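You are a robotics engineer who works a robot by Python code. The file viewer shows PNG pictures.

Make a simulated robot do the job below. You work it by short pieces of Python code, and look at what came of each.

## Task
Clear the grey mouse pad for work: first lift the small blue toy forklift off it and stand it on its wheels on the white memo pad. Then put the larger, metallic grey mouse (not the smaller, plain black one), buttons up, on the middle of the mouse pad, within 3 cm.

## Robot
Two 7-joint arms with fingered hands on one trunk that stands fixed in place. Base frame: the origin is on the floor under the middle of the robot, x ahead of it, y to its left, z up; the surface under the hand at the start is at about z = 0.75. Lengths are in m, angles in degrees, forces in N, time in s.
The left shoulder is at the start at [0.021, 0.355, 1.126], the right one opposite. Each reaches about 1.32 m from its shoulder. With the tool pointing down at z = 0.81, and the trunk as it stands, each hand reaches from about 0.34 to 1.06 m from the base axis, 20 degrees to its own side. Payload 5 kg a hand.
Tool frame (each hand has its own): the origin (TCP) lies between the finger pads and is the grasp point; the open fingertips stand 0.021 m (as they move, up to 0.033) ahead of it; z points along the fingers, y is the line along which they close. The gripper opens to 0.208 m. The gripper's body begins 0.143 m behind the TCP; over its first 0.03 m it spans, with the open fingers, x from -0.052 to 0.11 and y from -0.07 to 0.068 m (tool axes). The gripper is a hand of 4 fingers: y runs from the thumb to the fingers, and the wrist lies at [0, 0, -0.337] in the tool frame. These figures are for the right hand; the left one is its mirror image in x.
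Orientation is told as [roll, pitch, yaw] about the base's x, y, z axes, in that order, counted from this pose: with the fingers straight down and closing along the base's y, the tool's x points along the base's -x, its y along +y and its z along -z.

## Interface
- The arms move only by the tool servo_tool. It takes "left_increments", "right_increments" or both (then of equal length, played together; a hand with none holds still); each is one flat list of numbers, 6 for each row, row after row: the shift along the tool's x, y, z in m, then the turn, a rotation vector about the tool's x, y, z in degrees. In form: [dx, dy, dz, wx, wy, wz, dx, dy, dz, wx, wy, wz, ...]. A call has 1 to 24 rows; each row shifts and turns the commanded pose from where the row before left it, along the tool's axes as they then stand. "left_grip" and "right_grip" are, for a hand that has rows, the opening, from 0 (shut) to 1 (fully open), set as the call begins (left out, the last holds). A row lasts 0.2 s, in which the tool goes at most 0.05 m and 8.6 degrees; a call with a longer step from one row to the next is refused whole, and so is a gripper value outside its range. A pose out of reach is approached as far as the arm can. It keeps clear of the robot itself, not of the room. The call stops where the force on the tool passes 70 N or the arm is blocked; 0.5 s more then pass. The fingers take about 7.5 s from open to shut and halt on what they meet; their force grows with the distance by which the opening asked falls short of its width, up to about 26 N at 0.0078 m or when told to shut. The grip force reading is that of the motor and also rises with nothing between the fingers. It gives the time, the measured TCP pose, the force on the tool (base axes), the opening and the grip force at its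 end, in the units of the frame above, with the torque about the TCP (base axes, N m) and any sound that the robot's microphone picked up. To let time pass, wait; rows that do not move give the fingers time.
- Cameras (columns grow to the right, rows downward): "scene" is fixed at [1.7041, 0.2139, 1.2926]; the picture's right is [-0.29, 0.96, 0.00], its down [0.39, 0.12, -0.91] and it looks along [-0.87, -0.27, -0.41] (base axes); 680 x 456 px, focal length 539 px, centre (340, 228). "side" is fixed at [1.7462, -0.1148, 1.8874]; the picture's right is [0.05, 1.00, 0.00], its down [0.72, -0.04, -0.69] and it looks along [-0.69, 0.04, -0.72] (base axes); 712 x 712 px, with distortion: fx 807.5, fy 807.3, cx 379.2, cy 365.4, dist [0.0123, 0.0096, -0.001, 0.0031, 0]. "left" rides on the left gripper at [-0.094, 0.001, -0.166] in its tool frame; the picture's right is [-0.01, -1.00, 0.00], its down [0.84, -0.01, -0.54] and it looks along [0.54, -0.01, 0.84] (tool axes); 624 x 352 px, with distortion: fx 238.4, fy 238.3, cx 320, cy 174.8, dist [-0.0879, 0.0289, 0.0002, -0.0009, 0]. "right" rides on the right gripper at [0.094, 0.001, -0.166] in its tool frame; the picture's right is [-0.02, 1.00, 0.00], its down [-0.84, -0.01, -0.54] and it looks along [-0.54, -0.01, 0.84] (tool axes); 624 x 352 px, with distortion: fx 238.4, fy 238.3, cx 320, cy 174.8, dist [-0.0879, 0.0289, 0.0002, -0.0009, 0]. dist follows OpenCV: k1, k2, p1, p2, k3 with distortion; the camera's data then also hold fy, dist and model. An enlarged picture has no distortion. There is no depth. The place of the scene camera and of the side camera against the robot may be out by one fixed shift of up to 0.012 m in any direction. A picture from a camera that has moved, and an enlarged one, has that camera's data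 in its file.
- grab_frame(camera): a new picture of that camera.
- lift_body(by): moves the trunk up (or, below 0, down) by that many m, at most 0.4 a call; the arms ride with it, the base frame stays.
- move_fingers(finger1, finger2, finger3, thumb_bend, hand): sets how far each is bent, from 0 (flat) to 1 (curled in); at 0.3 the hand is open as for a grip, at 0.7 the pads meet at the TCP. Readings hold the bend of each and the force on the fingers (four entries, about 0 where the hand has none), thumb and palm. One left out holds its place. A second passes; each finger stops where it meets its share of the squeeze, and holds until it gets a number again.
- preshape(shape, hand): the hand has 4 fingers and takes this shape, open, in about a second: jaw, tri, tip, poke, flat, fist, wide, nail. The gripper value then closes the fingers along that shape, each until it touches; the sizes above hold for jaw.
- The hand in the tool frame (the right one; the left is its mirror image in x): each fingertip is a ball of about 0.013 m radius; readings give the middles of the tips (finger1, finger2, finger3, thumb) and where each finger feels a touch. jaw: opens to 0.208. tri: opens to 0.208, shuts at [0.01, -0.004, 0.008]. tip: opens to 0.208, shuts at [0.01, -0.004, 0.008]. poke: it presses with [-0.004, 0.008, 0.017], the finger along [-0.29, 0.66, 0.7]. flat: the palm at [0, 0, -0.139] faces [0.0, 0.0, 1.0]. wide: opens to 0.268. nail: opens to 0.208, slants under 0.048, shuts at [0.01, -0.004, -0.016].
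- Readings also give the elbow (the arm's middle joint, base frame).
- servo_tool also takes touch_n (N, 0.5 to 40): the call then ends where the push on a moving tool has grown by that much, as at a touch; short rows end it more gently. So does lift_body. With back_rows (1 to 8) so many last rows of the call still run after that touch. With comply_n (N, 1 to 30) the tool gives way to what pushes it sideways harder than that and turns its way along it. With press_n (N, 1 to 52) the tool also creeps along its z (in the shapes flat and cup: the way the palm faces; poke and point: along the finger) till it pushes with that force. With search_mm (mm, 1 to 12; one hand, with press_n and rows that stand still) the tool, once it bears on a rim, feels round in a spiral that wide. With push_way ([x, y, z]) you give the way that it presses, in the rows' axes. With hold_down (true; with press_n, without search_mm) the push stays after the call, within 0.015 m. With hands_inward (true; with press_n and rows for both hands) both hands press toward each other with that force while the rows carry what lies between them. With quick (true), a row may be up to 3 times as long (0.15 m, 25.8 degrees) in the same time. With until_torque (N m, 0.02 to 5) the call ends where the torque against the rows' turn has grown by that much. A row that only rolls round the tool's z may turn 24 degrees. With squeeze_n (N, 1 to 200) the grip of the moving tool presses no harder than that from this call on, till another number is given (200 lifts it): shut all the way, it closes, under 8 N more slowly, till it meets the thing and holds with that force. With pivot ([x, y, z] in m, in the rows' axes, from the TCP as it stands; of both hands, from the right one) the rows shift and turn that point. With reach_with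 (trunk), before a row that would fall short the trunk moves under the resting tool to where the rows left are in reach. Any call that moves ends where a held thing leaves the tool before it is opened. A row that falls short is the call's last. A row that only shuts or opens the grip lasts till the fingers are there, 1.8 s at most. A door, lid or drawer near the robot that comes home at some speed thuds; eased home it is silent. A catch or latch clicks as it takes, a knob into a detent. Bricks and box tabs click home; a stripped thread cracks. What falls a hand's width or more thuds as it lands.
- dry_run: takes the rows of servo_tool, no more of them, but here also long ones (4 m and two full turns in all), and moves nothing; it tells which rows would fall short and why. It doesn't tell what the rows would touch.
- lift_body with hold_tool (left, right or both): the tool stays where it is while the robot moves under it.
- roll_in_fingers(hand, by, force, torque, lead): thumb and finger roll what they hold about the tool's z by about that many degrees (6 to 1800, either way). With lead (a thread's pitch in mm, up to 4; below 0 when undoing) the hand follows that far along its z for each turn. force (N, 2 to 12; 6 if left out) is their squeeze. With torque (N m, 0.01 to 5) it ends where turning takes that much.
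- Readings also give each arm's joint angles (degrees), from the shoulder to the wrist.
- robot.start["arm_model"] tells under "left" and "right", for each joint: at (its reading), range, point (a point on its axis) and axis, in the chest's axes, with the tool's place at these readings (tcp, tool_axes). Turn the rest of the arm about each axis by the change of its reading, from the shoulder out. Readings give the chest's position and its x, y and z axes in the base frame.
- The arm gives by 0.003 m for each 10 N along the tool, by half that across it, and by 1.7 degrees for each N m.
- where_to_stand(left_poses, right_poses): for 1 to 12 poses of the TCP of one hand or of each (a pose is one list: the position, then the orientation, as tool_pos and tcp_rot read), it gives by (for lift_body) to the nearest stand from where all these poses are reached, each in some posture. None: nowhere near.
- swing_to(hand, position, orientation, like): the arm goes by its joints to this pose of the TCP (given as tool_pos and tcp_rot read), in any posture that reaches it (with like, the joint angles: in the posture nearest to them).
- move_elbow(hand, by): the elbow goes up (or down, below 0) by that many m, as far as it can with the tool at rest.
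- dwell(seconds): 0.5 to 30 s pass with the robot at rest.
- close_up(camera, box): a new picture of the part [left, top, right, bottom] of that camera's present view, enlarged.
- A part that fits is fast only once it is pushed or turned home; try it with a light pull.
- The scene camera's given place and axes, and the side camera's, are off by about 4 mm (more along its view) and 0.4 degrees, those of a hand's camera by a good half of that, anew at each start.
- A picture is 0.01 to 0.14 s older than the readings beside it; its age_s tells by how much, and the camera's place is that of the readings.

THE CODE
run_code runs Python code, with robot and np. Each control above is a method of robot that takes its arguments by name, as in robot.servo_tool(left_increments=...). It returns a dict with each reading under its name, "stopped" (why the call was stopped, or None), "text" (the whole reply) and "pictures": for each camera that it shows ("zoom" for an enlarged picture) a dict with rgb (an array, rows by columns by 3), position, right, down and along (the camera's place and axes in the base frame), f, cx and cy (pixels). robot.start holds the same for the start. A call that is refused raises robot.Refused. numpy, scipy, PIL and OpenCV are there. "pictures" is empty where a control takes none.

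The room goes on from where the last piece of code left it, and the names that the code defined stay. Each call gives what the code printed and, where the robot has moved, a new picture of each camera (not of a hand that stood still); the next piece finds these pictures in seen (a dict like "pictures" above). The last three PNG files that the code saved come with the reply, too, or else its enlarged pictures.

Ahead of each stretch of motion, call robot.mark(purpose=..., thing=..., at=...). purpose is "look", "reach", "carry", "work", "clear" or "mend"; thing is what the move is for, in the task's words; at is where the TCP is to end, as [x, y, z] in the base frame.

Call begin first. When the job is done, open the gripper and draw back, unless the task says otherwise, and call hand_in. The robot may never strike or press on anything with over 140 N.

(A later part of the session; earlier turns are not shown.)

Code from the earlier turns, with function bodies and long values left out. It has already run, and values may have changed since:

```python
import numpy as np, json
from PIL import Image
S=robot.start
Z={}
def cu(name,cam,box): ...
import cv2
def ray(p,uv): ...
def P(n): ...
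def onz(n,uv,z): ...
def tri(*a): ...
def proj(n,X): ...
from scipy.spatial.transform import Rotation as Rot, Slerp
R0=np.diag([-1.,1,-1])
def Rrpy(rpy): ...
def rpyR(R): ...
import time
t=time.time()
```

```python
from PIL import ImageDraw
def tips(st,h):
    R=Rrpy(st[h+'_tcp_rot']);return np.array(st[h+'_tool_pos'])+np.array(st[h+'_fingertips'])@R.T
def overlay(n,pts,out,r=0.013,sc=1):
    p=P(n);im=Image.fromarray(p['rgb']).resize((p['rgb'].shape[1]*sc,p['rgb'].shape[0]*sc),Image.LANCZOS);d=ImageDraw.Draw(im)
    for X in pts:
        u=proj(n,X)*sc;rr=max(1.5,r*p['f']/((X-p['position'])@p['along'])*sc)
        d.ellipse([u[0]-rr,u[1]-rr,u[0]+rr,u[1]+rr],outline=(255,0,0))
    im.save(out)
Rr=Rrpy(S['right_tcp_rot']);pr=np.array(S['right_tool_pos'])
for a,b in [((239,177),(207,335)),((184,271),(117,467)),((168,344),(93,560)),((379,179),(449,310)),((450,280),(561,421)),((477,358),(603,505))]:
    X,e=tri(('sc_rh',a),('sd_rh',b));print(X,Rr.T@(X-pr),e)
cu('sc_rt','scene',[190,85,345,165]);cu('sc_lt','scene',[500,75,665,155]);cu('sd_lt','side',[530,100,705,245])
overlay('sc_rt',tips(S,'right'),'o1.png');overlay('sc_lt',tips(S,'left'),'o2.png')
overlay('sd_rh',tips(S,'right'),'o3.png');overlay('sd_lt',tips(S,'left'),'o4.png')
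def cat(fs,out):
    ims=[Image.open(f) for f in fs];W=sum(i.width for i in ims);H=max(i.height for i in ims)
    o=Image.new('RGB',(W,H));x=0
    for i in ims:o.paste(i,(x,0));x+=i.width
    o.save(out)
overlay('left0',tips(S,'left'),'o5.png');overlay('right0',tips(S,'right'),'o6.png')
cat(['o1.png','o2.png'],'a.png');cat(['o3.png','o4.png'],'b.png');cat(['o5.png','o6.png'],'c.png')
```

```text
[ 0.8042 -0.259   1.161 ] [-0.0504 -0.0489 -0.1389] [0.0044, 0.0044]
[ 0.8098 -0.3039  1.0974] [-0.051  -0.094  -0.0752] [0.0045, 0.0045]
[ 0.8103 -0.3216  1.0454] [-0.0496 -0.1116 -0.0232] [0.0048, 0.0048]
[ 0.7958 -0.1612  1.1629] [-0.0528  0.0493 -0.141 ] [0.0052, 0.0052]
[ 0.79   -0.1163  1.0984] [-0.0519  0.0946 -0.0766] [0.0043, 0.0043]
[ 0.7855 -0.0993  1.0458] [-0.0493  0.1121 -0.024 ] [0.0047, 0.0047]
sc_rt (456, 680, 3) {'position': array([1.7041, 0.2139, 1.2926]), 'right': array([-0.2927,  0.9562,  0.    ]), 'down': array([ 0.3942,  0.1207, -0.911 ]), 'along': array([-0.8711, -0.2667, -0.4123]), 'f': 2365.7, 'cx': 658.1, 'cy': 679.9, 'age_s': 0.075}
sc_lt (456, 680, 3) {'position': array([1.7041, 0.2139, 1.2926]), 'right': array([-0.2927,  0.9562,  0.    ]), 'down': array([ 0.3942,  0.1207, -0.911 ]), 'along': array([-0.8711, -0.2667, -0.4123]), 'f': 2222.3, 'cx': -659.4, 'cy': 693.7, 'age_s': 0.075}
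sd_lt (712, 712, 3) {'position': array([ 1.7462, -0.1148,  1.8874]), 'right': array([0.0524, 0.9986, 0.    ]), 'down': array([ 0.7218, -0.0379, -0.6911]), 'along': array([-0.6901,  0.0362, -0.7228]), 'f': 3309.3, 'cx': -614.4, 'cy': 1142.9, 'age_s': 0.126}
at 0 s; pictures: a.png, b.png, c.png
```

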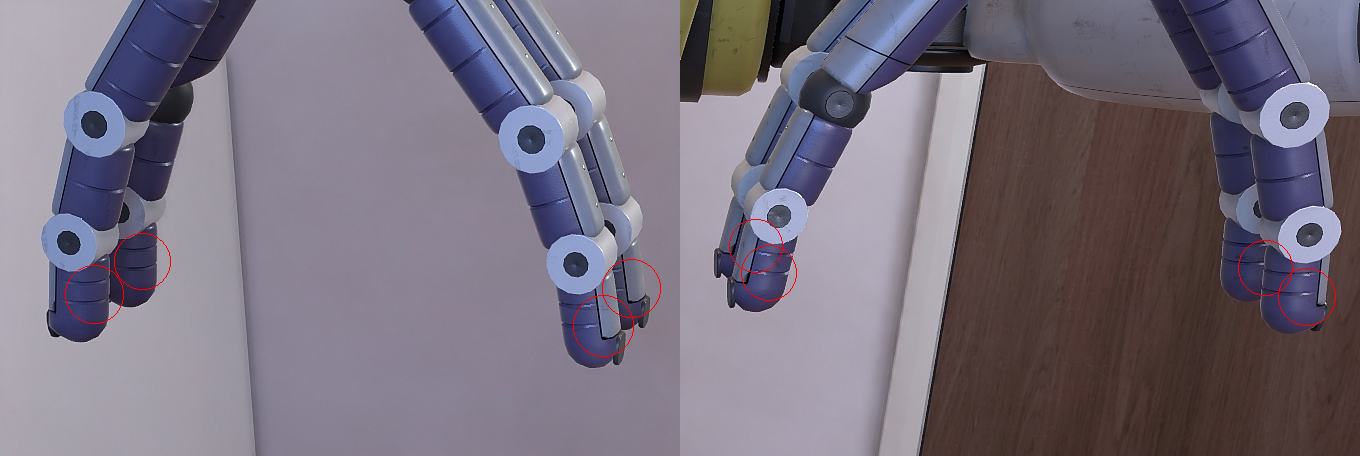

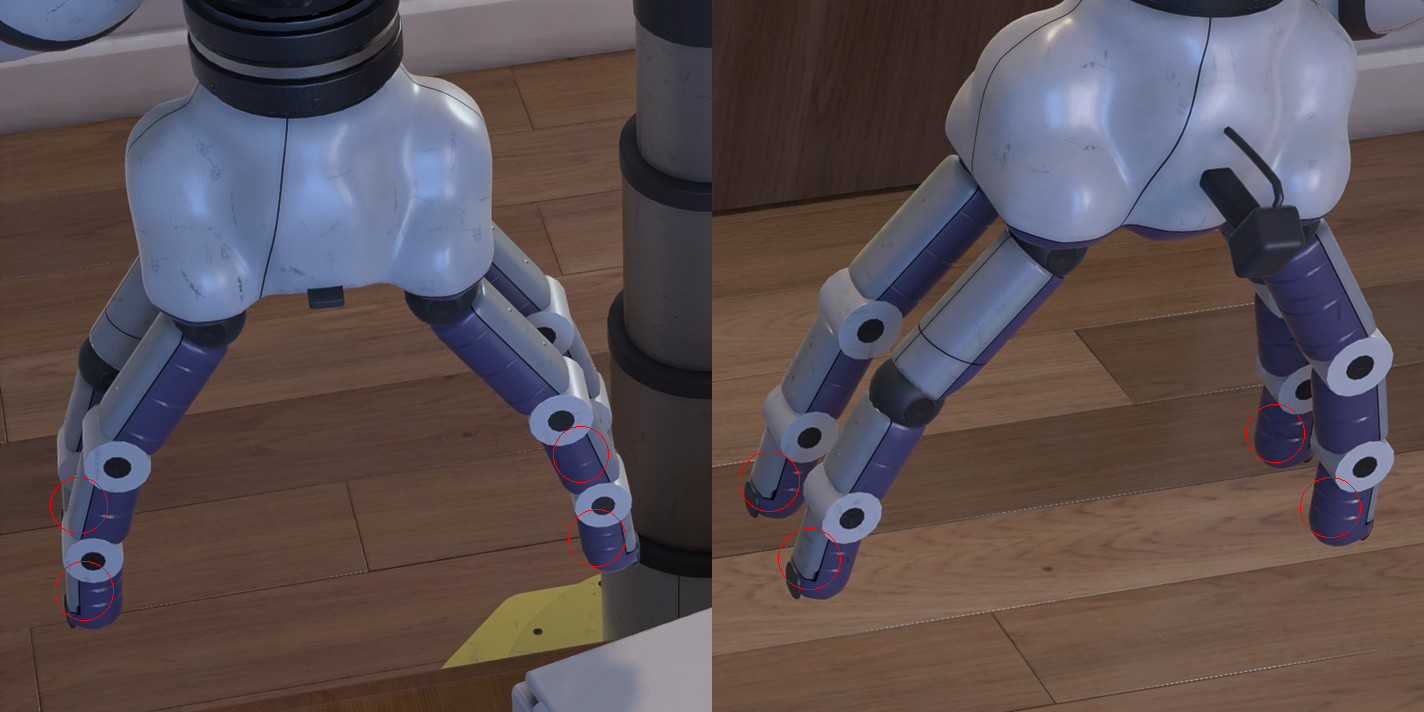

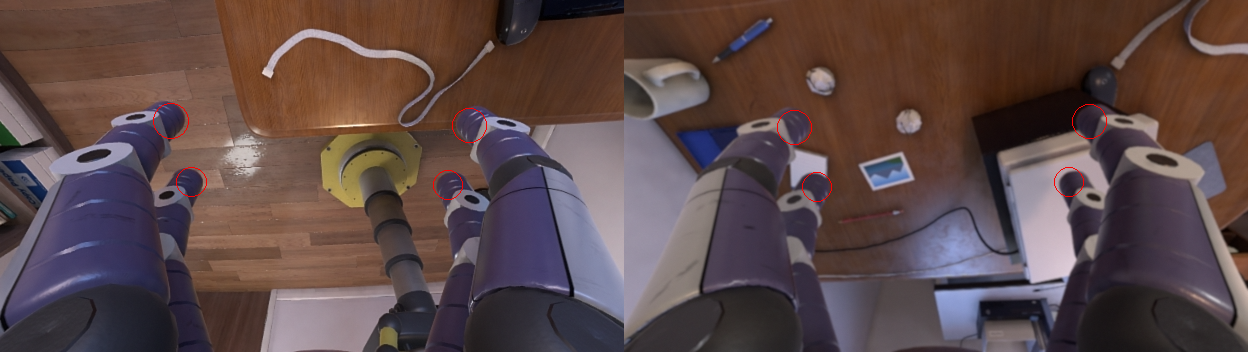

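```python
from scipy.interpolate import CubicSpline, PchipInterpolator
ST=dict(S)
def upd(r):
    for k,v in r.items():
        if k not in('pictures',): ST[k]=v
    return r
def pose(h): return np.array(ST[h+'_tool_pos'],float),Rrpy(ST[h+'_tcp_rot'])
CMD={h:pose(h) for h in('left','right')}
def Ry(yaw,lean=0,roll=0):
    # lean>0: fingers point toward heading 'yaw'
    return Rot.from_euler('z',yaw,degrees=True).as_matrix()@Rot.from_euler('y',-lean,degrees=True).as_matrix()@Rot.from_euler('x',roll,degrees=True).as_matrix()@R0
def ease(n,a=0.25):
    t=np.linspace(0,1,2001);v=np.minimum(1,np.minimum(t,1-t)/a+0.08);s=np.cumsum(v);s=(s-s[0])/(s[-1]-s[0])
    return np.interp(np.arange(1,n+1)/n,t,s)
def chaikin(pts,k=5):
    pts=[np.array(p,float) for p in pts]
    for _ in range(k):
        if len(pts)<3:break
        o=[pts[0]]
        for i in range(len(pts)-1):
            a,b=pts[i],pts[i+1]
            if i>0:o.append(.75*a+.25*b)
            if i<len(pts)-2:o.append(.25*a+.75*b)
        o.append(pts[-1]);pts=o
    return np.array(pts)
def path(p0,Ra,pts,Rb,n,rw=(0,1),a=0.25):
    c=chaikin([p0]+list(pts));L=np.r_[0,np.cumsum(np.linalg.norm(np.diff(c,axis=0),axis=1))]
    rv=Rot.from_matrix(Rb@Ra.T).as_rotvec();out=[]
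    for s in ease(n,a):
        p=np.array([np.interp(s*L[-1],L,c[:,i]) for i in range(3)])
        u=np.clip((s-rw[0])/(rw[1]-rw[0]),0,1)
        out.append((p,Rot.from_rotvec(rv*u).as_matrix()@Ra))
    return out
def rows(p0,Ra,ps):
    o=[]
    for p,R in ps:
        o+=list(Ra.T@(p-p0))+list(Rot.from_matrix(Ra.T@R).as_rotvec(degrees=True));p0,Ra=p,R
    o=[float(v) for v in o];a=np.array(o).reshape(-1,6)
    print('max step',np.linalg.norm(a[:,:3],axis=1).max().round(4),np.linalg.norm(a[:,3:],axis=1).max().round(2))
    return o
def show(h):
    print('stopped',ST['stopped'],'t',ST['time'])
    for k in ST:
        if k.startswith(h): print(' ',k,ST[k])
print('box near side bottom',onz('right0',(348,116),.75),onz('right0',(449,88),.75))
print('scanner near side',onz('right0',(373,153),.945),onz('right0',(440,134),.945))
print('desk edge L cam',[onz('left0',uv,.75) for uv in [(270,136),(400,131),(450,129),(560,123),(620,120)]])
print('black mouse rear',onz('left0',(507,45),.76))
F=np.array([0.914,0.350,0.768])
RL=Ry(-80,-4)
print(RL, RL@np.array([-0.029,0,0.018]), RL@np.array([0.029,0,0.018]))
hover=F+[0,0,0.075]-RL@np.array([-0.029,0,0.018])
p0,Ra=CMD['left']
psL=path(p0,Ra,[hover+[-0.03,0,0.15],hover],RL,24,rw=(0,0.9))
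rl=rows(p0,Ra,psL)
print(hover,robot.dry_run(left_increments=rl)['text'])
for p,R,h in [(np.array([0.615,-0.06,0.765])-Ry(10,-4)@[-0.029,0,0.016],Ry(10,-4),'left'),(np.array([0.615,-0.06,0.765])-Ry(10,15)@[0.029,0,0.016],Ry(10,15),'right'),(np.array([0.963,-0.49,0.775])-Ry(-11,15)@[0.029,0,0.016],Ry(-11,15),'right')]:
    print(h,p,robot.where_to_stand(**{h+'_poses':[[float(v) for v in list(p)+list(rpyR(R))]]})['text'])
```

```text
box near side bottom [ 0.7979 -0.1577  0.75  ] [0.7255 0.0181 0.75  ]
scanner near side [ 0.775  -0.1516  0.945 ] [ 0.7439 -0.0813  0.945 ]
desk edge L cam [array([0.4492, 0.4524, 0.75  ]), array([0.4949, 0.1822, 0.75  ]), array([0.5143, 0.076 , 0.75  ]), array([ 0.5623, -0.1645,  0.75  ]), array([ 0.5844, -0.2882,  0.75  ])]
black mouse rear [0.6831 0.0423 0.76  ]
[[-0.1732  0.9848 -0.0121]
 [ 0.9824  0.1736  0.0687]
 [ 0.0698  0.     -0.9976]] [ 0.0048 -0.0273 -0.02  ] [-0.0052  0.0297 -0.0159]
max step 0.0231 5.07
[0.9092 0.3773 0.863 ] every row is in reach
left fingertips at the last pose, as now bent (base frame): [[1.029, 0.37, 0.854], [1.019, 0.427, 0.858], [0.789, 0.387, 0.857], [0.799, 0.33, 0.853]]
left [ 0.5876 -0.0648  0.783 ] by: 0.0
right [ 0.6385 -0.0559  0.788 ] by: 0.0
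right [ 0.9864 -0.4946  0.798 ] by: 0.0
at 0 s; pictures: scene, side
```

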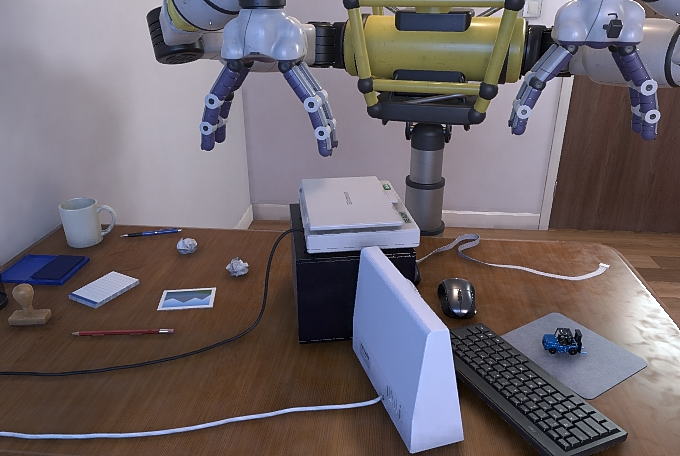

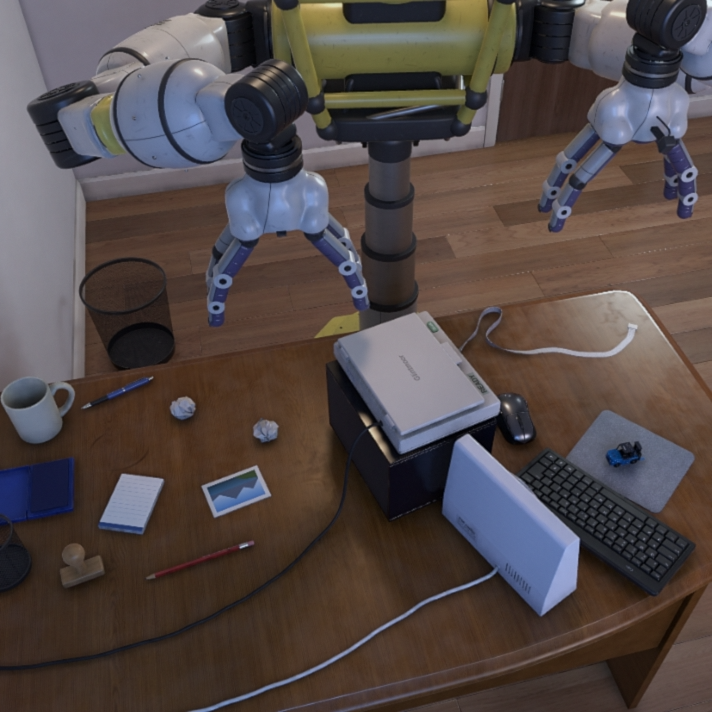

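```python
robot.mark(purpose="reach",thing="small blue toy forklift",at=[0.909,0.377,0.788])
r=upd(robot.servo_tool(left_increments=rl,left_grip=0.25));CMD['left']=psL[-1]
show('left');print(CMD['left'][0],rpyR(CMD['left'][1]));print(tips(ST,'left'))
ST1=dict(ST)
cu('sc1','scene',[510,255,620,365]);cu('sd1','side',[580,385,680,485]);cu('l1','left',[230,20,410,150])
```

```text
stopped None t 5.3
  left_tool_pos [0.9096, 0.3788, 0.863]
  left_tcp_rot [0.1, 4.1, -80.0]
  left_force [0.0, 0.4, -0.2]
  left_wrist_torque [0.01, -0.02, 0.0]
  left_opening 0.0515
  left_finger_force 0.0
  left_shape jaw
  left_bend [0.6, 0.6, 0.6, 0.6]
  left_finger forces [0.0, 0.0, 0.0, 0.1, 0.0, 0.1]
  left_fingertips [[-0.029, 0.0381, 0.0083], [0.0297, 0.0382, 0.0078], [0.0297, -0.0384, 0.0079], [-0.0286, -0.039, 0.0092]]
  left_joint angles [96.6, 27.5, -93.5, 57.7, -88.1, 95.1, -140.1]
  left_elbow [0.487, 0.5586, 1.175]
  left joints allow a turn about the tool's z of [30.0, -310.0]
[0.9092 0.3773 0.863 ] [  0.   4. -80.]
[[0.9521 0.3575 0.8527]
 [0.942  0.4152 0.8574]
 [0.8666 0.4019 0.8572]
 [0.876  0.3446 0.8517]]
sc1 (456, 680, 3) {'position': array([1.7041, 0.2139, 1.2926]), 'right': array([-0.2927,  0.9562,  0.    ]), 'down': array([ 0.3942,  0.1207, -0.911 ]), 'along': array([-0.8711, -0.2667, -0.4123]), 'f': 2235.4, 'cx': -592.7, 'cy': -111.9, 'age_s': 0.06}
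sd1 (712, 712, 3) {'position': array([ 1.7462, -0.1148,  1.8874]), 'right': array([0.0524, 0.9986, 0.    ]), 'down': array([ 0.7218, -0.0379, -0.6911]), 'along': array([-0.6901,  0.0362, -0.7228]), 'f': 5762.0, 'cx': -1425.3, 'cy': -140.2, 'age_s': 0.111}
l1 (350, 624, 3) {'position': array([0.9277, 0.2746, 1.0226]), 'right': array([-0.9822, -0.188 , -0.0014]), 'down': array([-0.1518,  0.7885,  0.5961]), 'along': array([-0.1109,  0.5857, -0.8029]), 'f': 608.3, 'cx': 311.3, 'cy': 413.5, 'age_s': 0.033}
at 5 s; pictures: scene, left, side, sc1.png, sd1.png, l1.png
```

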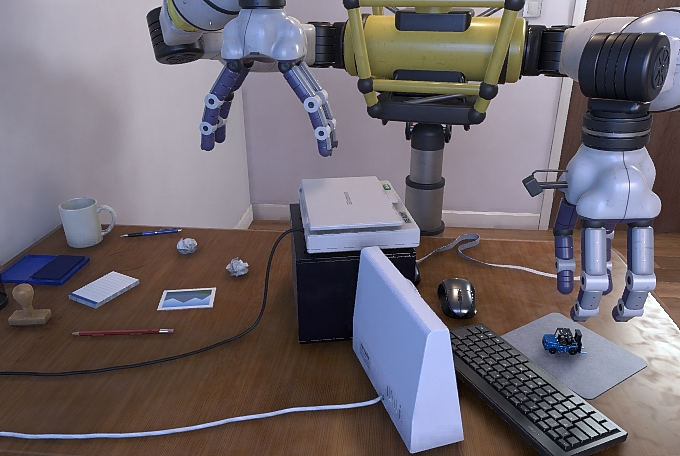

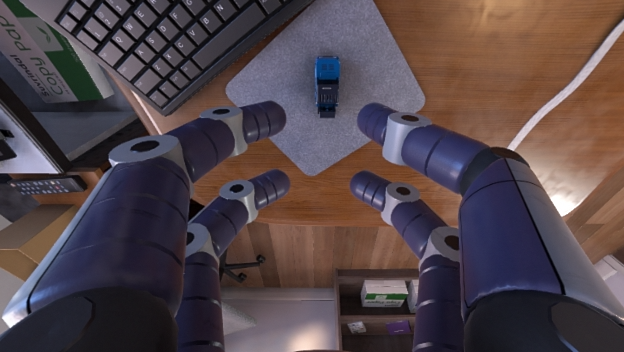

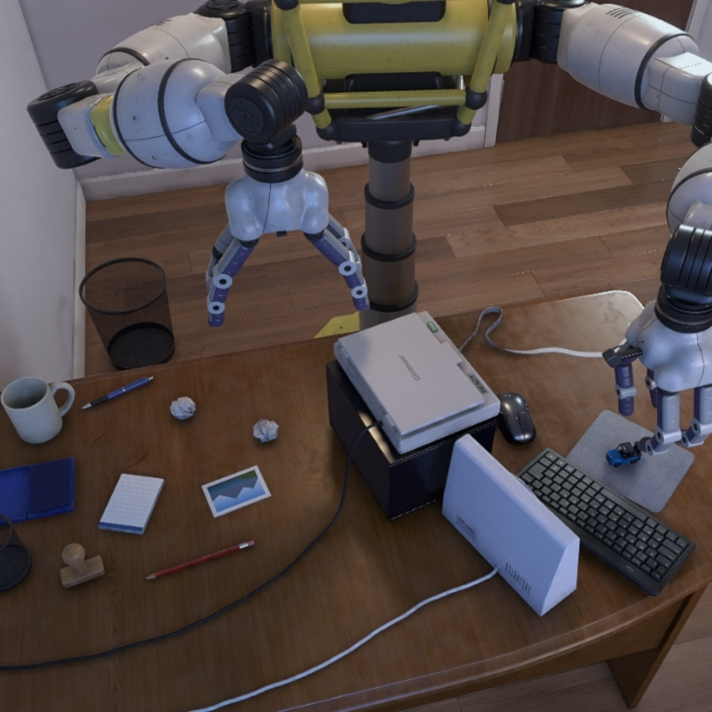

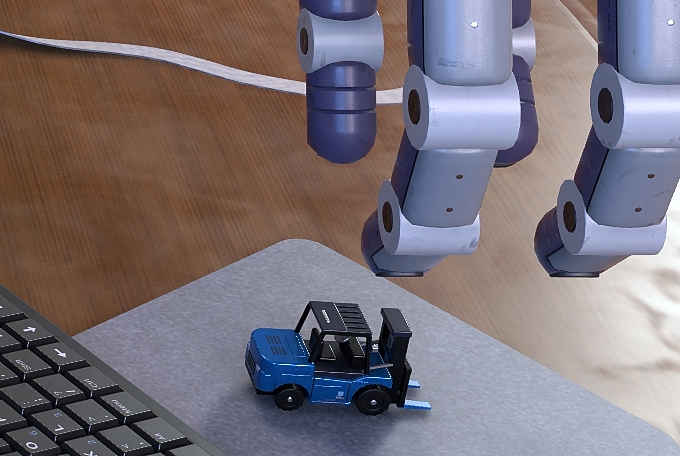

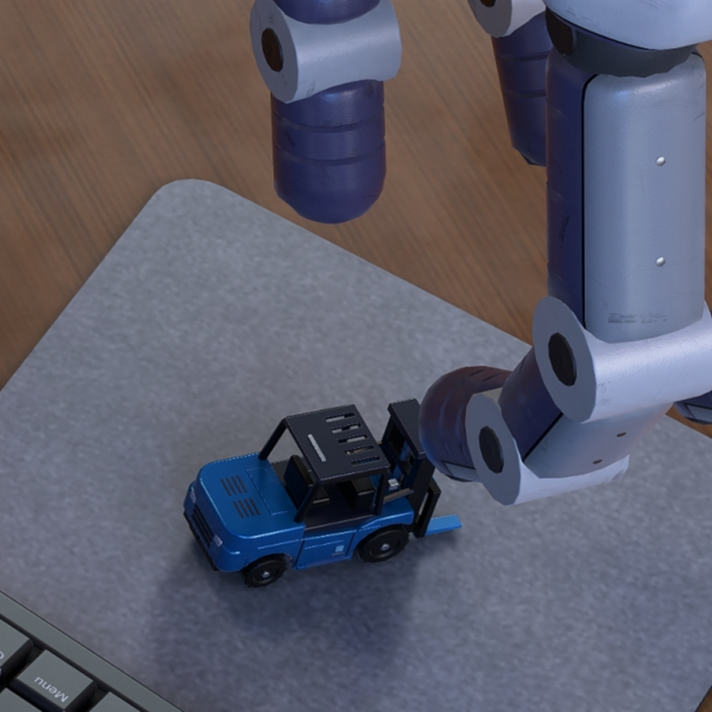

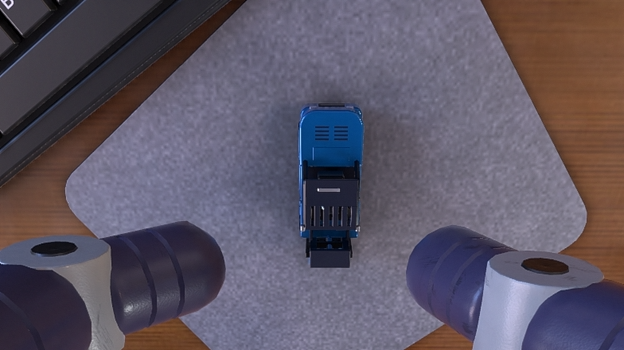

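```python
Z['left1']=seen['left']
cu('l1f','left',[290,50,365,125]);cu('l1t','left',[235,90,415,210])
Image.open('l1f.png').resize((1248,700),Image.LANCZOS).save('l1f2.png')
overlay('l1t',tips(ST,'left'),'o1.png',sc=2,r=0.012)
overlay('sc1',tips(ST,'left'),'o2.png',r=0.012);overlay('sd1',tips(ST,'left'),'o3.png',r=0.012)
cat(['o2.png','o3.png'],'a.png');Image.open('o1.png').save('b.png');Image.open('l1f2.png').save('c.png')
```

```text
l1f (350, 624, 3) {'position': array([0.9277, 0.2746, 1.0226]), 'right': array([-0.9822, -0.188 , -0.0014]), 'down': array([-0.1518,  0.7885,  0.5961]), 'along': array([-0.1109,  0.5857, -0.8029]), 'f': 1067.5, 'cx': 277.0, 'cy': 574.2, 'age_s': 0.033}
l1t (350, 624, 3) {'position': array([0.9277, 0.2746, 1.0226]), 'right': array([-0.9822, -0.188 , -0.0014]), 'down': array([-0.1518,  0.7885,  0.5961]), 'along': array([-0.1109,  0.5857, -0.8029]), 'f': 680.0, 'cx': 296.6, 'cy': 248.1, 'age_s': 0.033}
at 5 s; pictures: a.png, b.png, c.png
```

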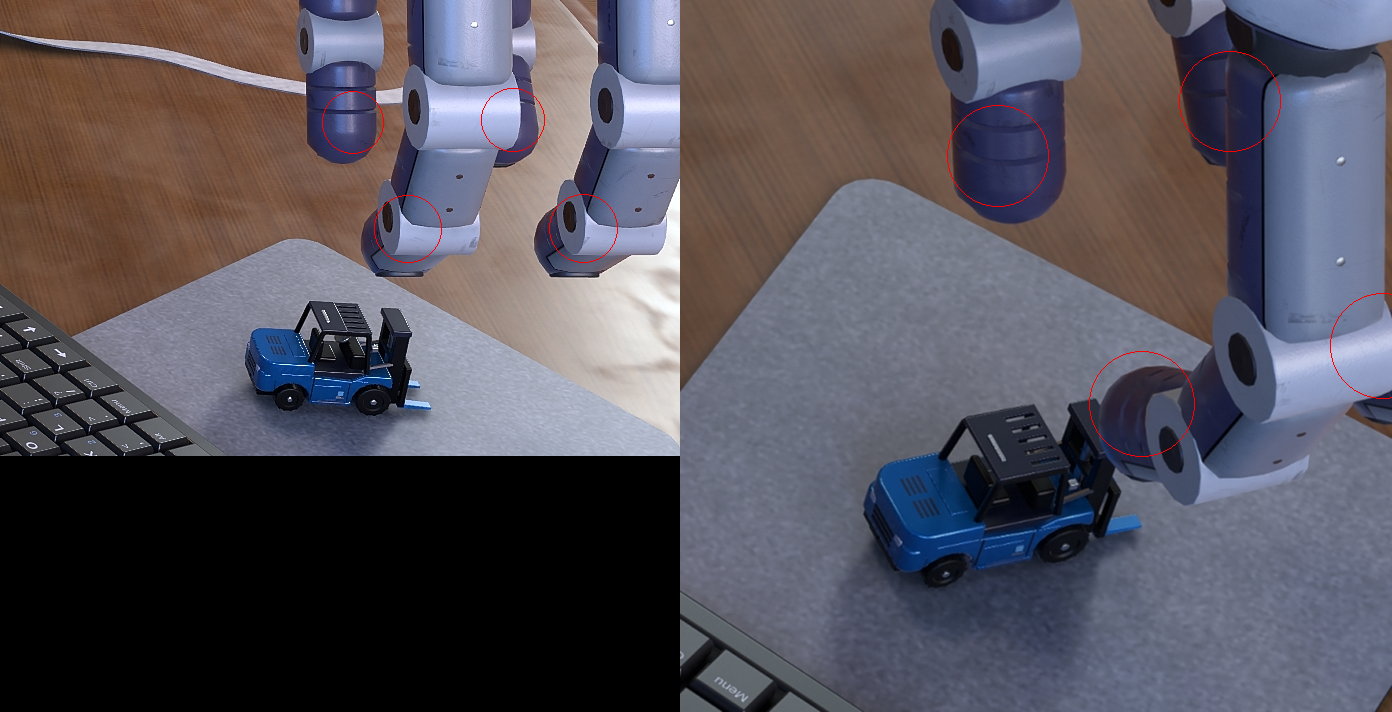

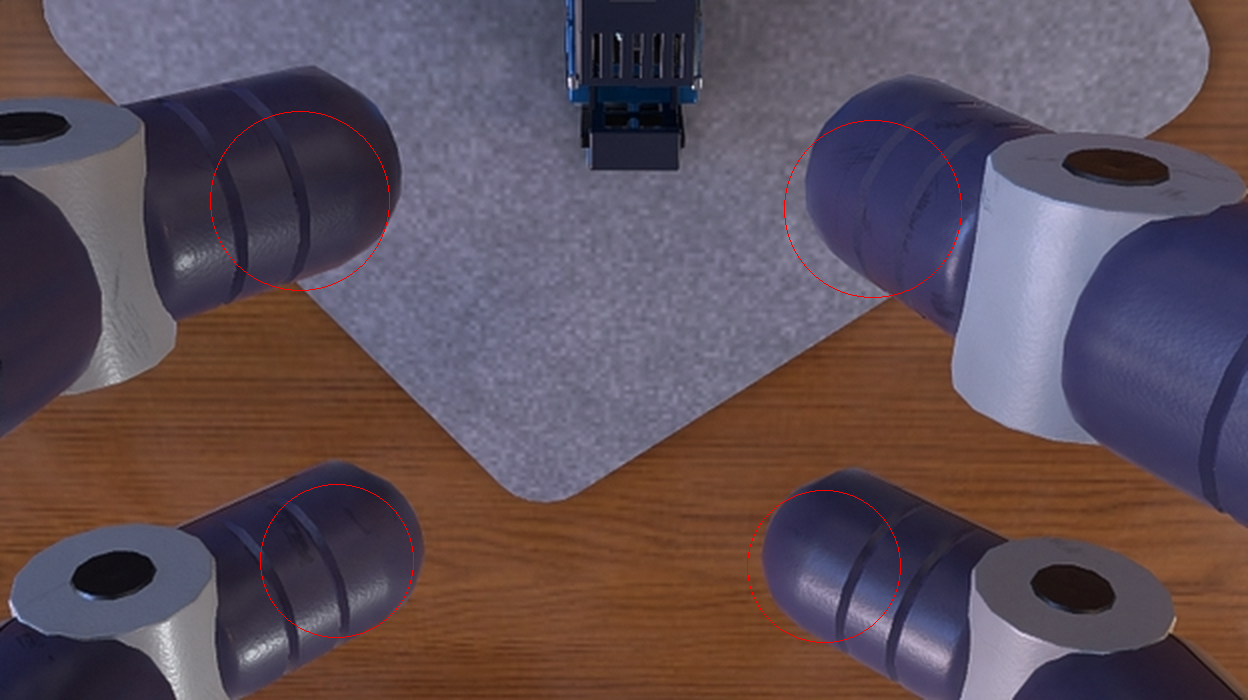

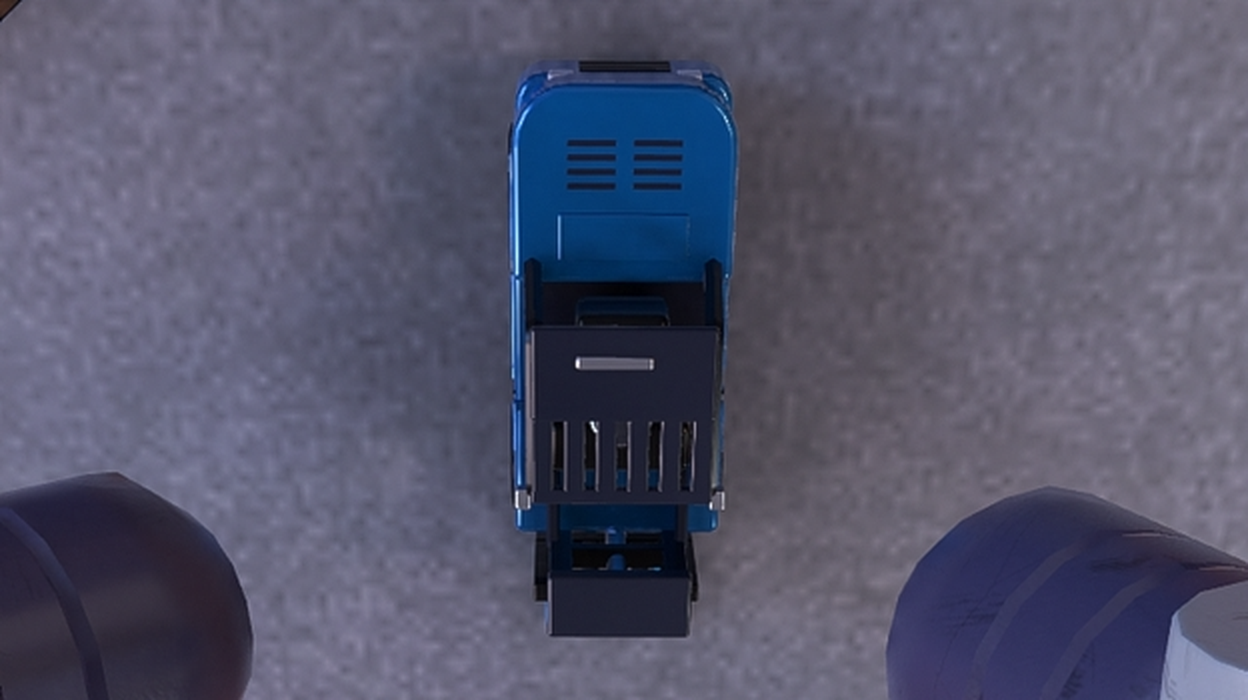

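```python
cu('r_ph','right',[165,135,305,230]);cu('sc_ph','scene',[60,262,230,345]);cu('sd_ph','side',[130,440,285,595])
```

```text
r_ph (350, 624, 3) {'position': array([ 0.6555, -0.2236,  1.1883]), 'right': array([-0.0936,  0.9956, -0.002 ]), 'down': array([0.8385, 0.08  , 0.5391]), 'along': array([ 0.5368,  0.0488, -0.8423]), 'f': 847.3, 'cx': 624.1, 'cy': 146.5, 'age_s': 0.049}
sc_ph (456, 680, 3) {'position': array([1.7041, 0.2139, 1.2926]), 'right': array([-0.2927,  0.9562,  0.    ]), 'down': array([ 0.3942,  0.1207, -0.911 ]), 'along': array([-0.8711, -0.2667, -0.4123]), 'f': 2156.9, 'cx': 1120.0, 'cy': -74.0, 'age_s': 0.06}
sd_ph (712, 712, 3) {'position': array([ 1.7462, -0.1148,  1.8874]), 'right': array([0.0524, 0.9986, 0.    ]), 'down': array([ 0.7218, -0.0379, -0.6911]), 'along': array([-0.6901,  0.0362, -0.7228]), 'f': 3699.8, 'cx': 1143.8, 'cy': -341.5, 'age_s': 0.111}
at 5 s; pictures: r_ph.png, sc_ph.png, sd_ph.png
```

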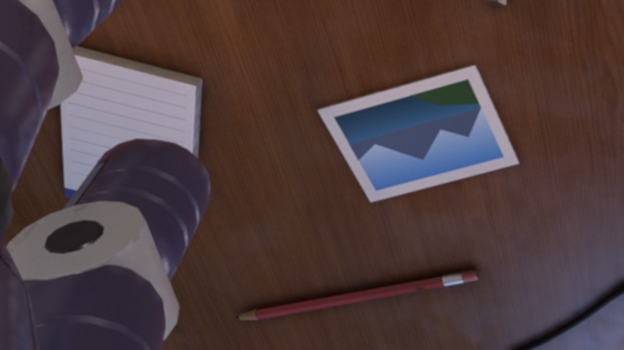

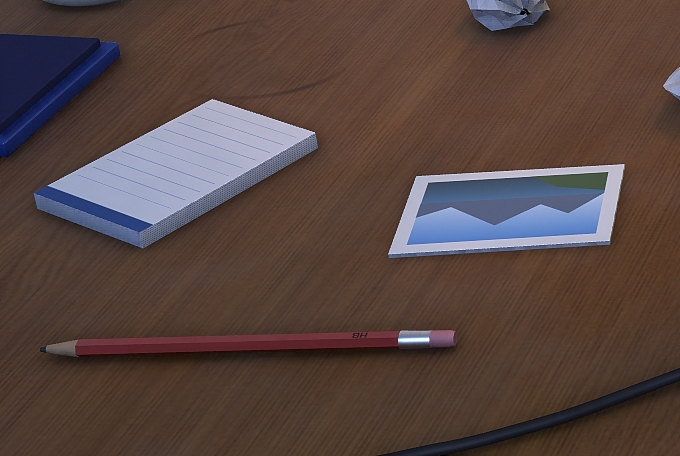

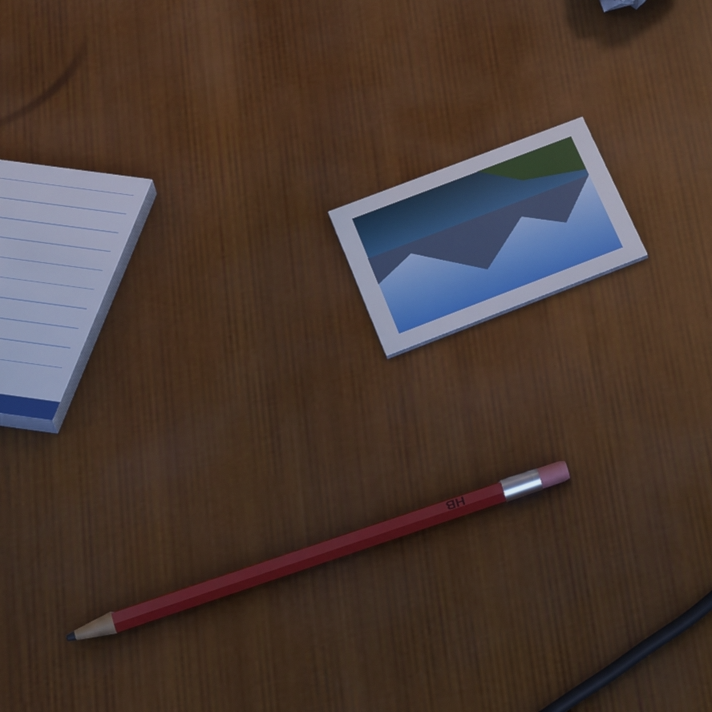

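```python
from scipy.optimize import least_squares
def camof(n):
    if n.startswith('sc'):return 0
    if n.startswith('sd') or n.startswith('side'):return 1
    return 2 if n.startswith('l') else 3
CAL=np.zeros((4,6))
def corr(n,cal=None):
    cal=CAL if cal is None else cal
    p=dict(Z[n]);c=cal[camof(n)];A=np.c_[p['right'],p['down'],p['along']]
    p['position']=p['position']+A@c[:3];A=A@Rot.from_rotvec(c[3:]).as_matrix()
    p['right'],p['down'],p['along']=A.T;return p
h2=lambda u:(u[0]/2,u[1]/2)
def nom(st,h,y):
    sg=1 if h=='right' else -1
    t=np.array([[sg*.029,y,.008],[-sg*.029,y,.008],[-sg*.029,-y,.008],[sg*.029,-y,.008]])
    return np.array(st[h+'_tool_pos'])+t@Rrpy(st[h+'_tcp_rot']).T
T1=nom(ST1,'left',.0386);TL=nom(S,'left',.117);TR=nom(S,'right',.117)
KN=[('l1t',h2((303,175)),T1[0]),('l1t',h2((904,181)),T1[3]),('l1t',h2((339,546)),T1[1]),('l1t',h2((846,553)),T1[2]),
('sc1',(341,128),T1[3]),('sc1',(398,239),T1[0]),('sc1',(571,240),T1[1]),('sc1',(504,131),T1[2]),('sd1',(329.5,165),T1[3]),('sd1',(477,423),T1[0]),
('sc_rt',(80,312),TR[2]),('sc_rt',(128,278),TR[3]),('sc_rt',(594,336),TR[1]),('sc_rt',(622,300),TR[0]),
('sc_lt',(82,282),TL[3]),('sc_lt',(610,304),TL[0]),('sc_lt',(568,274),TL[1]),('sd_rh',(94,600),TR[2]),('sd_rh',(609,544),TR[1]),
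('sd_lt',(108,569),TL[3]),('sd_lt',(62,489),TL[2]),('sd_lt',(627,515),TL[0]),('sd_lt',(571,438),TL[1])]
FE={'roofRF':[('sc_fork',(280,128)),('sd_fork',(302,239)),('l1f',h2((719,328)))],
'roofFF':[('sc_fork',(374,132)),('sd_fork',(402,221)),('l1f',h2((712,503)))],
'roofFN':[('sc_fork',(402,189)),('sd_fork',(453,311)),('l1f',h2((535,502)))],
'roofRN':[('sc_fork',(305,185)),('sd_fork',(353,329)),('l1f',h2((530,327)))],
'mastFR':[('sc_fork',(421,141)),('sd_fork',(453,220)),('l1f',h2((691,574)))],
'mastNF':[('sc_fork',(482,188)),('sd_fork',(533,283)),('l1f',h2((550,636)))],
'rearhub':[('sc_fork',(241,322)),('sd_fork',(276,465))],'fronthub':[('sc_fork',(406,326)),('sd_fork',(447,426))],
'forktip':[('sc_fork',(518,337)),('sd_fork',(556,394))],
'doorTR':[('sc_fork',(289,277)),('sd_fork',(331,408))],'doorTF':[('sc_fork',(362,285)),('sd_fork',(405,397))],
'doorBR':[('sc_fork',(281,324)),('sd_fork',(319,456))],'doorBF':[('sc_fork',(359,330)),('sd_fork',(398,440))],
'lampN':[('sc_fork',(178,258)),('sd_fork',(207,417))],'lampF':[('sc_fork',(160,215)),('sd_fork',(171,351))],
'grill':[('sc_fork',(233,232)),('sd_fork',(267,378))],
'm1':[('sc_memo',(394,111)),('sd_memo',(298,132))],'m2':[('sc_memo',(570,168)),('sd_memo',(592,170)),('r_ph',(196,86))],
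'm3':[('sc_memo',(272,337)),('sd_memo',(439,543))],'m4':[('sc_memo',(91,271)),('sd_memo',(129,502))],'m3b':[('sc_memo',(277,364)),('sd_memo',(446,564))],
'p1':[('r_ph',(318,110)),('sc_ph',(416,176)),('sd_ph',(328,212))],'p2':[('r_ph',(475,66)),('sc_ph',(624,164)),('sd_ph',(583,117))],
'p3':[('r_ph',(519,163)),('sc_ph',(610,241)),('sd_ph',(648,255))],'p4':[('r_ph',(371,202)),('sc_ph',(388,254)),('sd_ph',(387,355))],
'ferrule':[('r_ph',(453,280)),('sc_ph',(414,339)),('sd_ph',(521,485))],
'logo':[('sc_mouse',(376,161)),('sd_mice',(372,358))],'nose':[('sc_mouse',(400,382)),('sd_mice',(464,620))],'split':[('sc_mouse',(391,222)),('sd_mice',(422,451))],
'btnL':[('sc_mouse',(326,229)),('sd_mice',(361,470))],'btnR':[('sc_mouse',(454,236)),('sd_mice',(479,449))],
'lidNL':[('sc_mid',(160,161)),('sd_mid',(235,297))],'lidNR':[('sc_mid',(382,150)),('sd_mid',(408,231))],'lidFL':[('sc_mid',(138,47)),('sd_mid',(101,103))],
'bodyNR':[('sc_mid',(424,170)),('sd_mid',(441,235))],'bodyFR':[('sc_mid',(348,50)),('sd_mid',(286,45))],
'boxNR':[('sc_mid',(414,222)),('sd_mid',(433,270))],'boxB':[('sc_mid',(135,441)),('sd_mid',(209,483))],
'blogo':[('r_mice',(281,127)),('l_mice',(355,131))]}
def perp(p,uv,X):
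    o,d=ray(p,uv);v=X-o;return v-d*(v@d),v@d
def ba():
    global CAL,PT
    def res(x):
        cal=x[:24].reshape(4,6);sh=x[24:27];cs={};o=[]
        def C(n):
            if n not in cs: cs[n]=corr(n,cal)
            return cs[n]
        for n,uv,X in KN:
            e,d=perp(C(n),uv,X);o+=list(e/(0.0013 if camof(n)<2 else 0.0007))
        pt={}
        for k,ob in FE.items():
            X,_=tri(*[(C(n),uv) for n,uv in ob]);pt[k]=X
            for n,uv in ob:
                e,d=perp(C(n),uv,X);o+=list(e/(0.0006 if camof(n)<2 else 0.001))
        o.append((pt['m3b'][2]-pt['boxB'][2])/0.0007)
        for i,n in enumerate(['scene0','side0']):
            p=Z[n];A=np.c_[p['right'],p['down'],p['along']]
            o+=list((cal[i,:3]-A.T@sh)/[.003,.003,.005])+list(cal[i,3:]/np.radians(.35))
        for i in(2,3): o+=list(cal[i,:3]/[.002,.002,.003])+list(cal[i,3:]/np.radians(.22))
        o+=list(sh/0.006);res.pt=pt
        return np.array(o)
    s=least_squares(res,np.r_[CAL.ravel(),0,0,0],x_scale=0.003);res(s.x);PT=res.pt
    CAL=s.x[:24].reshape(4,6);print('cost',s.cost,len(s.fun));print(CAL[:,:3],np.degrees(CAL[:,3:]),s.x[24:])
ba()
for k,v in PT.items():print(k,v)
for n,uv,X in KN: print(n,perp(corr(n),uv,X)[0])
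```

```text
cost 23.16855249524664 367
[[ 0.003  -0.0045  0.0008]
 [-0.0014 -0.0038 -0.0031]
 [-0.0022  0.0021  0.0056]
 [ 0.0001 -0.     -0.0003]] [[ 0.1102  0.1019  0.4349]
 [-0.0054 -0.1215  0.0484]
 [ 0.05    0.0094 -0.1264]
 [ 0.0292  0.1295 -0.2495]] [-0.002   0.0004  0.0035]
roofRF [0.9002 0.3401 0.7879]
roofFF [0.8968 0.3581 0.7879]
roofFN [0.916  0.3616 0.7879]
roofRN [0.9198 0.3435 0.7883]
mastFR [0.8971 0.3667 0.7877]
mastNF [0.9114 0.3765 0.7882]
rearhub [0.9238 0.3362 0.7568]
fronthub [0.9183 0.3668 0.7583]
forktip [0.9095 0.3889 0.754 ]
doorTR [0.9199 0.3442 0.7667]
doorTF [0.9176 0.3578 0.7658]
doorBR [0.9226 0.3437 0.7571]
doorBF [0.9195 0.3584 0.7564]
lampN [0.9209 0.323  0.7674]
lampF [0.9069 0.3202 0.7674]
grill [0.918  0.3326 0.7735]
m1 [ 0.8984 -0.5192  0.7598]
m2 [ 0.9123 -0.4471  0.7588]
m3 [ 1.016  -0.4676  0.7597]
m4 [ 1.0013 -0.5403  0.7597]
m3b [ 1.0161 -0.4678  0.7511]
p1 [ 0.9258 -0.3812  0.7521]
p2 [ 0.887  -0.2884  0.7522]
p3 [ 0.9516 -0.2609  0.7521]
p4 [ 0.9906 -0.3535  0.7526]
ferrule [ 1.0487 -0.3013  0.7553]
logo [0.7773 0.1666 0.7854]
nose [0.8688 0.1849 0.7594]
split [0.8212 0.1756 0.7883]
btnL [0.8248 0.1555 0.7844]
btnR [0.8182 0.1954 0.7847]
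lidNL [ 0.9933 -0.0465  0.9594]
lidNR [0.9368 0.0853 0.9586]
lidFL [ 0.7921 -0.1375  0.9599]
bodyNR [0.9299 0.1123 0.9447]
bodyFR [0.7184 0.0163 0.947 ]
boxNR [0.9339 0.1089 0.9085]
boxB [ 1.0126 -0.0645  0.7525]
blogo [0.7012 0.0491 0.7849]
l1t [-0.0002  0.0002  0.0001]
l1t [0.0006 0.0008 0.0001]
l1t [-0.0003 -0.0001 -0.0001]
l1t [-0.     -0.0001 -0.0001]
sc1 [ 0.0002  0.0007 -0.0002]
sc1 [-0.0001  0.0005  0.0004]
sc1 [-0.0003  0.0004  0.0007]
sc1 [-0.0007 -0.0011  0.0009]
sd1 [ 0.0007  0.0008 -0.0002]
sd1 [-0.0008  0.0005  0.0008]
sc_rt [ 0.0003 -0.0003 -0.0003]
sc_rt [ 0.      0.0004 -0.0008]
sc_rt [ 0.0003 -0.0004 -0.0004]
sc_rt [ 0.0005 -0.0011 -0.0007]
sc_lt [-0.     -0.0029 -0.0003]
sc_lt [-0.      0.0006  0.0007]
sc_lt [0.0001 0.0013 0.0009]
sd_rh [-0.0001 -0.0004  0.0002]
sd_rh [-0.0002  0.0003  0.0002]
sd_lt [-0.0001 -0.0007 -0.0001]
sd_lt [ 0.0006  0.0014 -0.0003]
sd_lt [ 0.0003 -0.0005 -0.0007]
sd_lt [ 0.0007  0.0003 -0.0009]
at 5 s; pictures: none, as the robot has not moved
```

```python
PL=np.array([-0.029,0,0.008]);PR=np.array([0.029,0,0.008])
mid=(T1[0]+T1[3])/2
tgt=np.array([0.9089,0.3469,0.770])
p0,Ra=CMD['left']
p1=p0+(tgt-mid);print(tgt-mid,p1)
ps=path(p0,Ra,[[p1[0],p1[1],p0[2]-0.03],p1],Ra,8)
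r=upd(robot.servo_tool(left_increments=rows(p0,Ra,ps),left_grip=0.2));CMD['left']=ps[-1]
show('left');print(tips(ST,'left'));ST2=dict(ST)
cu('sc2','scene',[525,305,605,370]);cu('sd2','side',[585,415,665,495]);cu('l2','left',[260,70,385,170])
```

```text
[-0.0056 -0.004  -0.0829] [0.9036 0.3733 0.78  ]
max step 0.0132 0.0
stopped None t 7.2
  left_tool_pos [0.9035, 0.3735, 0.7808]
  left_tcp_rot [0.1, 4.1, -79.9]
  left_force [-0.1, -0.6, 0.0]
  left_wrist_torque [0.05, -0.05, 0.01]
  left_opening 0.0418
  left_finger_force 0.2
  left_shape jaw
  left_bend [0.62, 0.62, 0.62, 0.62]
  left_finger forces [0.1, 0.0, 0.1, 0.0, 0.0, 0.0]
  left_fingertips [[-0.0295, 0.0322, 0.0079], [0.0292, 0.0328, 0.0082], [0.0294, -0.0326, 0.0082], [-0.029, -0.0334, 0.0074]]
  left_joint angles [92.4, 28.2, -95.7, 59.8, -89.0, 89.5, -138.5]
  left_elbow [0.4886, 0.5618, 1.1395]
  left joints allow a turn about the tool's z of [30.0, -310.0]
[[0.9403 0.3507 0.7709]
 [0.9306 0.4085 0.7748]
 [0.8662 0.3972 0.7747]
 [0.8756 0.3397 0.7713]]
sc2 (456, 680, 3) {'position': array([1.7041, 0.2139, 1.2926]), 'right': array([-0.2927,  0.9562,  0.    ]), 'down': array([ 0.3942,  0.1207, -0.911 ]), 'along': array([-0.8711, -0.2667, -0.4123]), 'f': 3782.9, 'cx': -1238.5, 'cy': -540.2, 'age_s': 0.11}
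sd2 (712, 712, 3) {'position': array([ 1.7462, -0.1148,  1.8874]), 'right': array([0.0524, 0.9986, 0.    ]), 'down': array([ 0.7218, -0.0379, -0.6911]), 'along': array([-0.6901,  0.0362, -0.7228]), 'f': 7196.3, 'cx': -1825.0, 'cy': -441.3, 'age_s': 0.094}
l2 (350, 624, 3) {'position': array([0.9238, 0.2693, 0.9404]), 'right': array([-0.982 , -0.1885, -0.0024]), 'down': array([-0.1528,  0.788 ,  0.5965]), 'along': array([-0.1106,  0.5862, -0.8026]), 'f': 814.2, 'cx': 302.7, 'cy': 366.5, 'age_s': 0.049}
at 7 s; pictures: scene, left, side, sc2.png, sd2.png, l2.png
```

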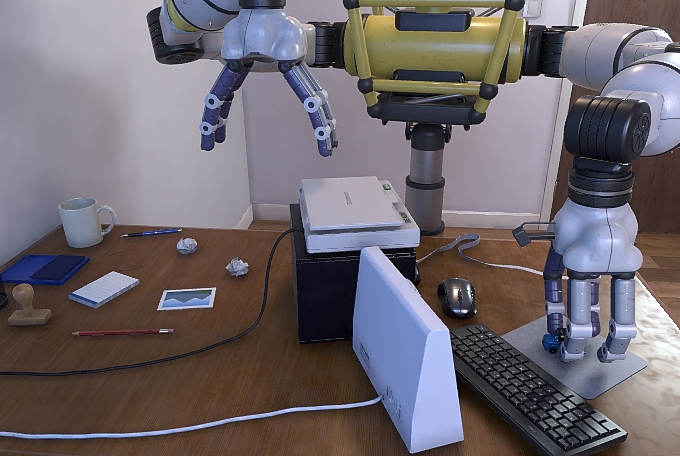

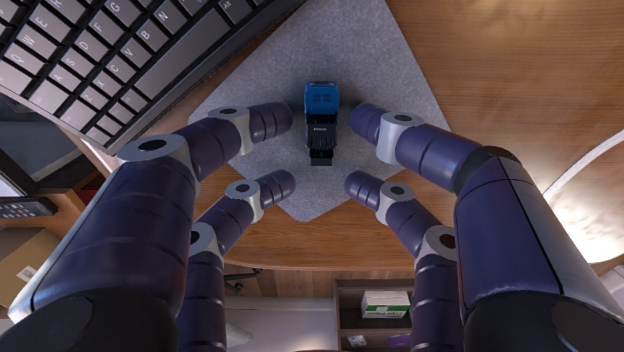

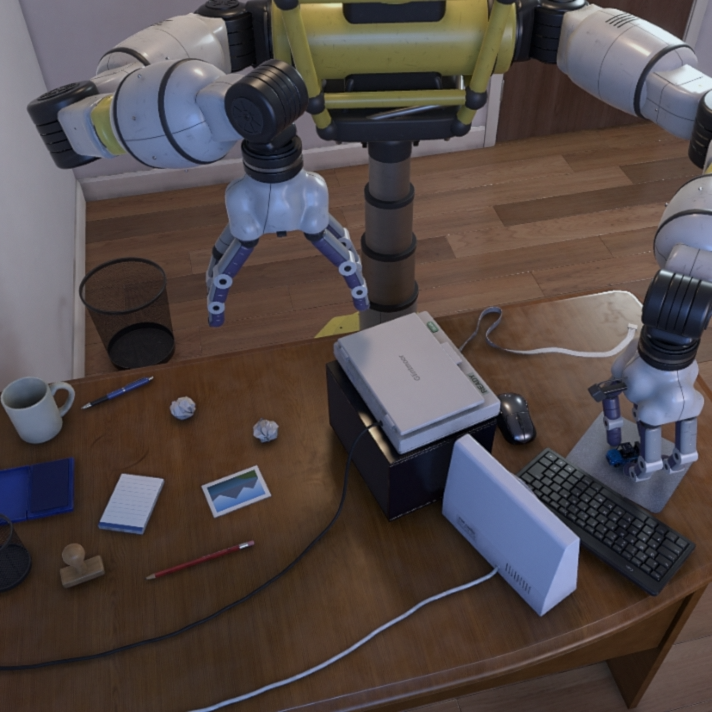

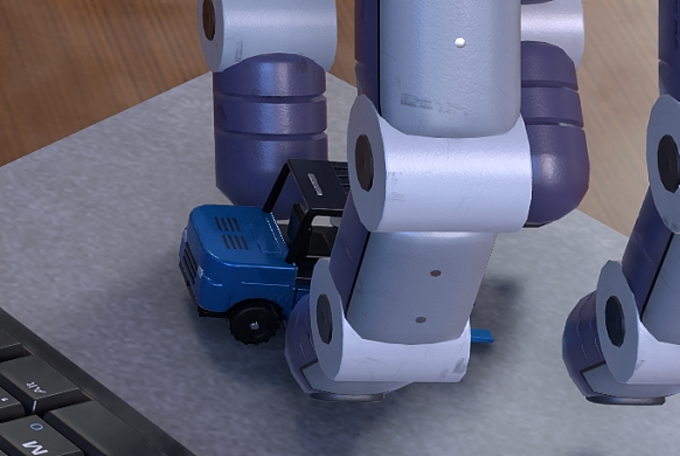

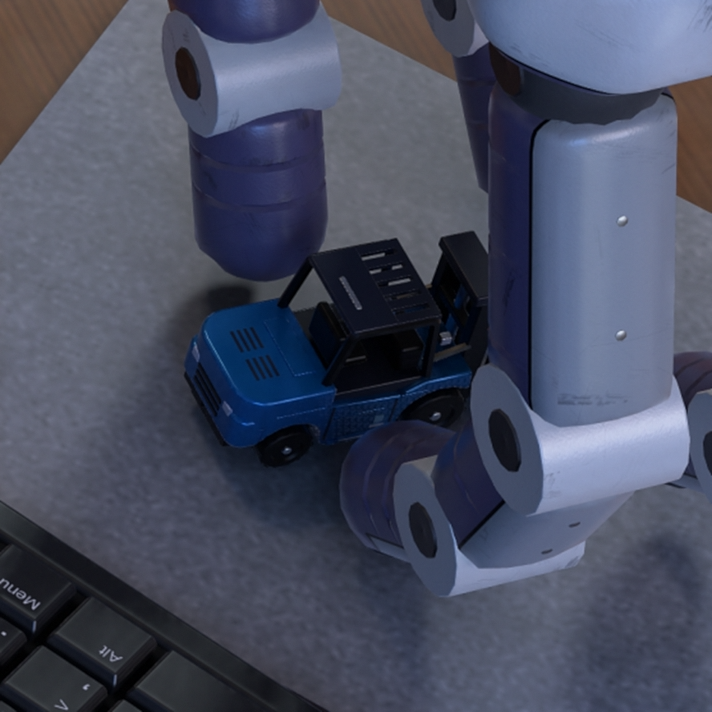

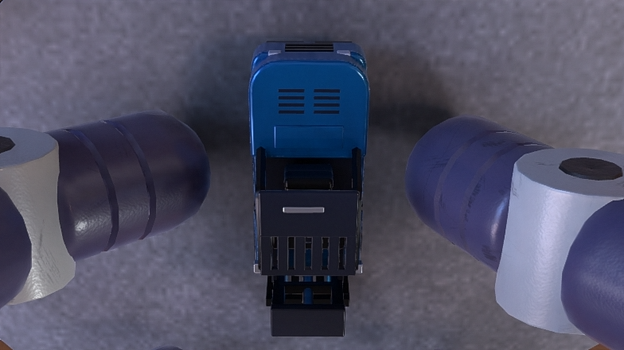

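```python
def T(*a): return tri(*[(corr(n),uv) for n,uv in a])
print(T(('sd2',(260,213)),('l2',(463,174))),T(('sd2',(409,490)),('l2',(153,168)),('sc2',(343,340))))
print('roofRN',T(('sd2',(350,332)),('l2',(257,191)),('sc2',(308,209))))
print('roofRF',T(('sd2',(309,254)),('l2',(361,191)),('sc2',(287,160))))
print('rearhub',T(('sd2',(287,450)),('sc2',(254,326))))
print('pillar foot',T(('sd2',(326,385)),('l2',(261,149)),('sc2',(291,263))))
print('disc',T(('sd2',(423,529)),('sc2',(324,319))),T(('sd2',(505,440)),('sc2',(364,163))))
```

```text
(array([0.8789, 0.3379, 0.774 ]), [0.0008, 0.0008]) (array([0.9441, 0.3511, 0.7706]), [0.0006, 0.0011, 0.0007])
roofRN (array([0.9211, 0.3426, 0.7893]), [0.0008, 0.0005, 0.0006])
roofRF (array([0.9011, 0.3395, 0.7884]), [0.0007, 0.0007, 0.0005])
rearhub (array([0.9239, 0.3361, 0.757 ]), [0.0, 0.0])
pillar foot (array([0.9216, 0.3408, 0.774 ]), [0.0003, 0.0009, 0.0009])
disc (array([0.9696, 0.3424, 0.7934]), [0.0001, 0.0001]) (array([0.9873, 0.341 , 0.8449]), [0.0001, 0.0001])
at 7 s; pictures: none, as the robot has not moved
```

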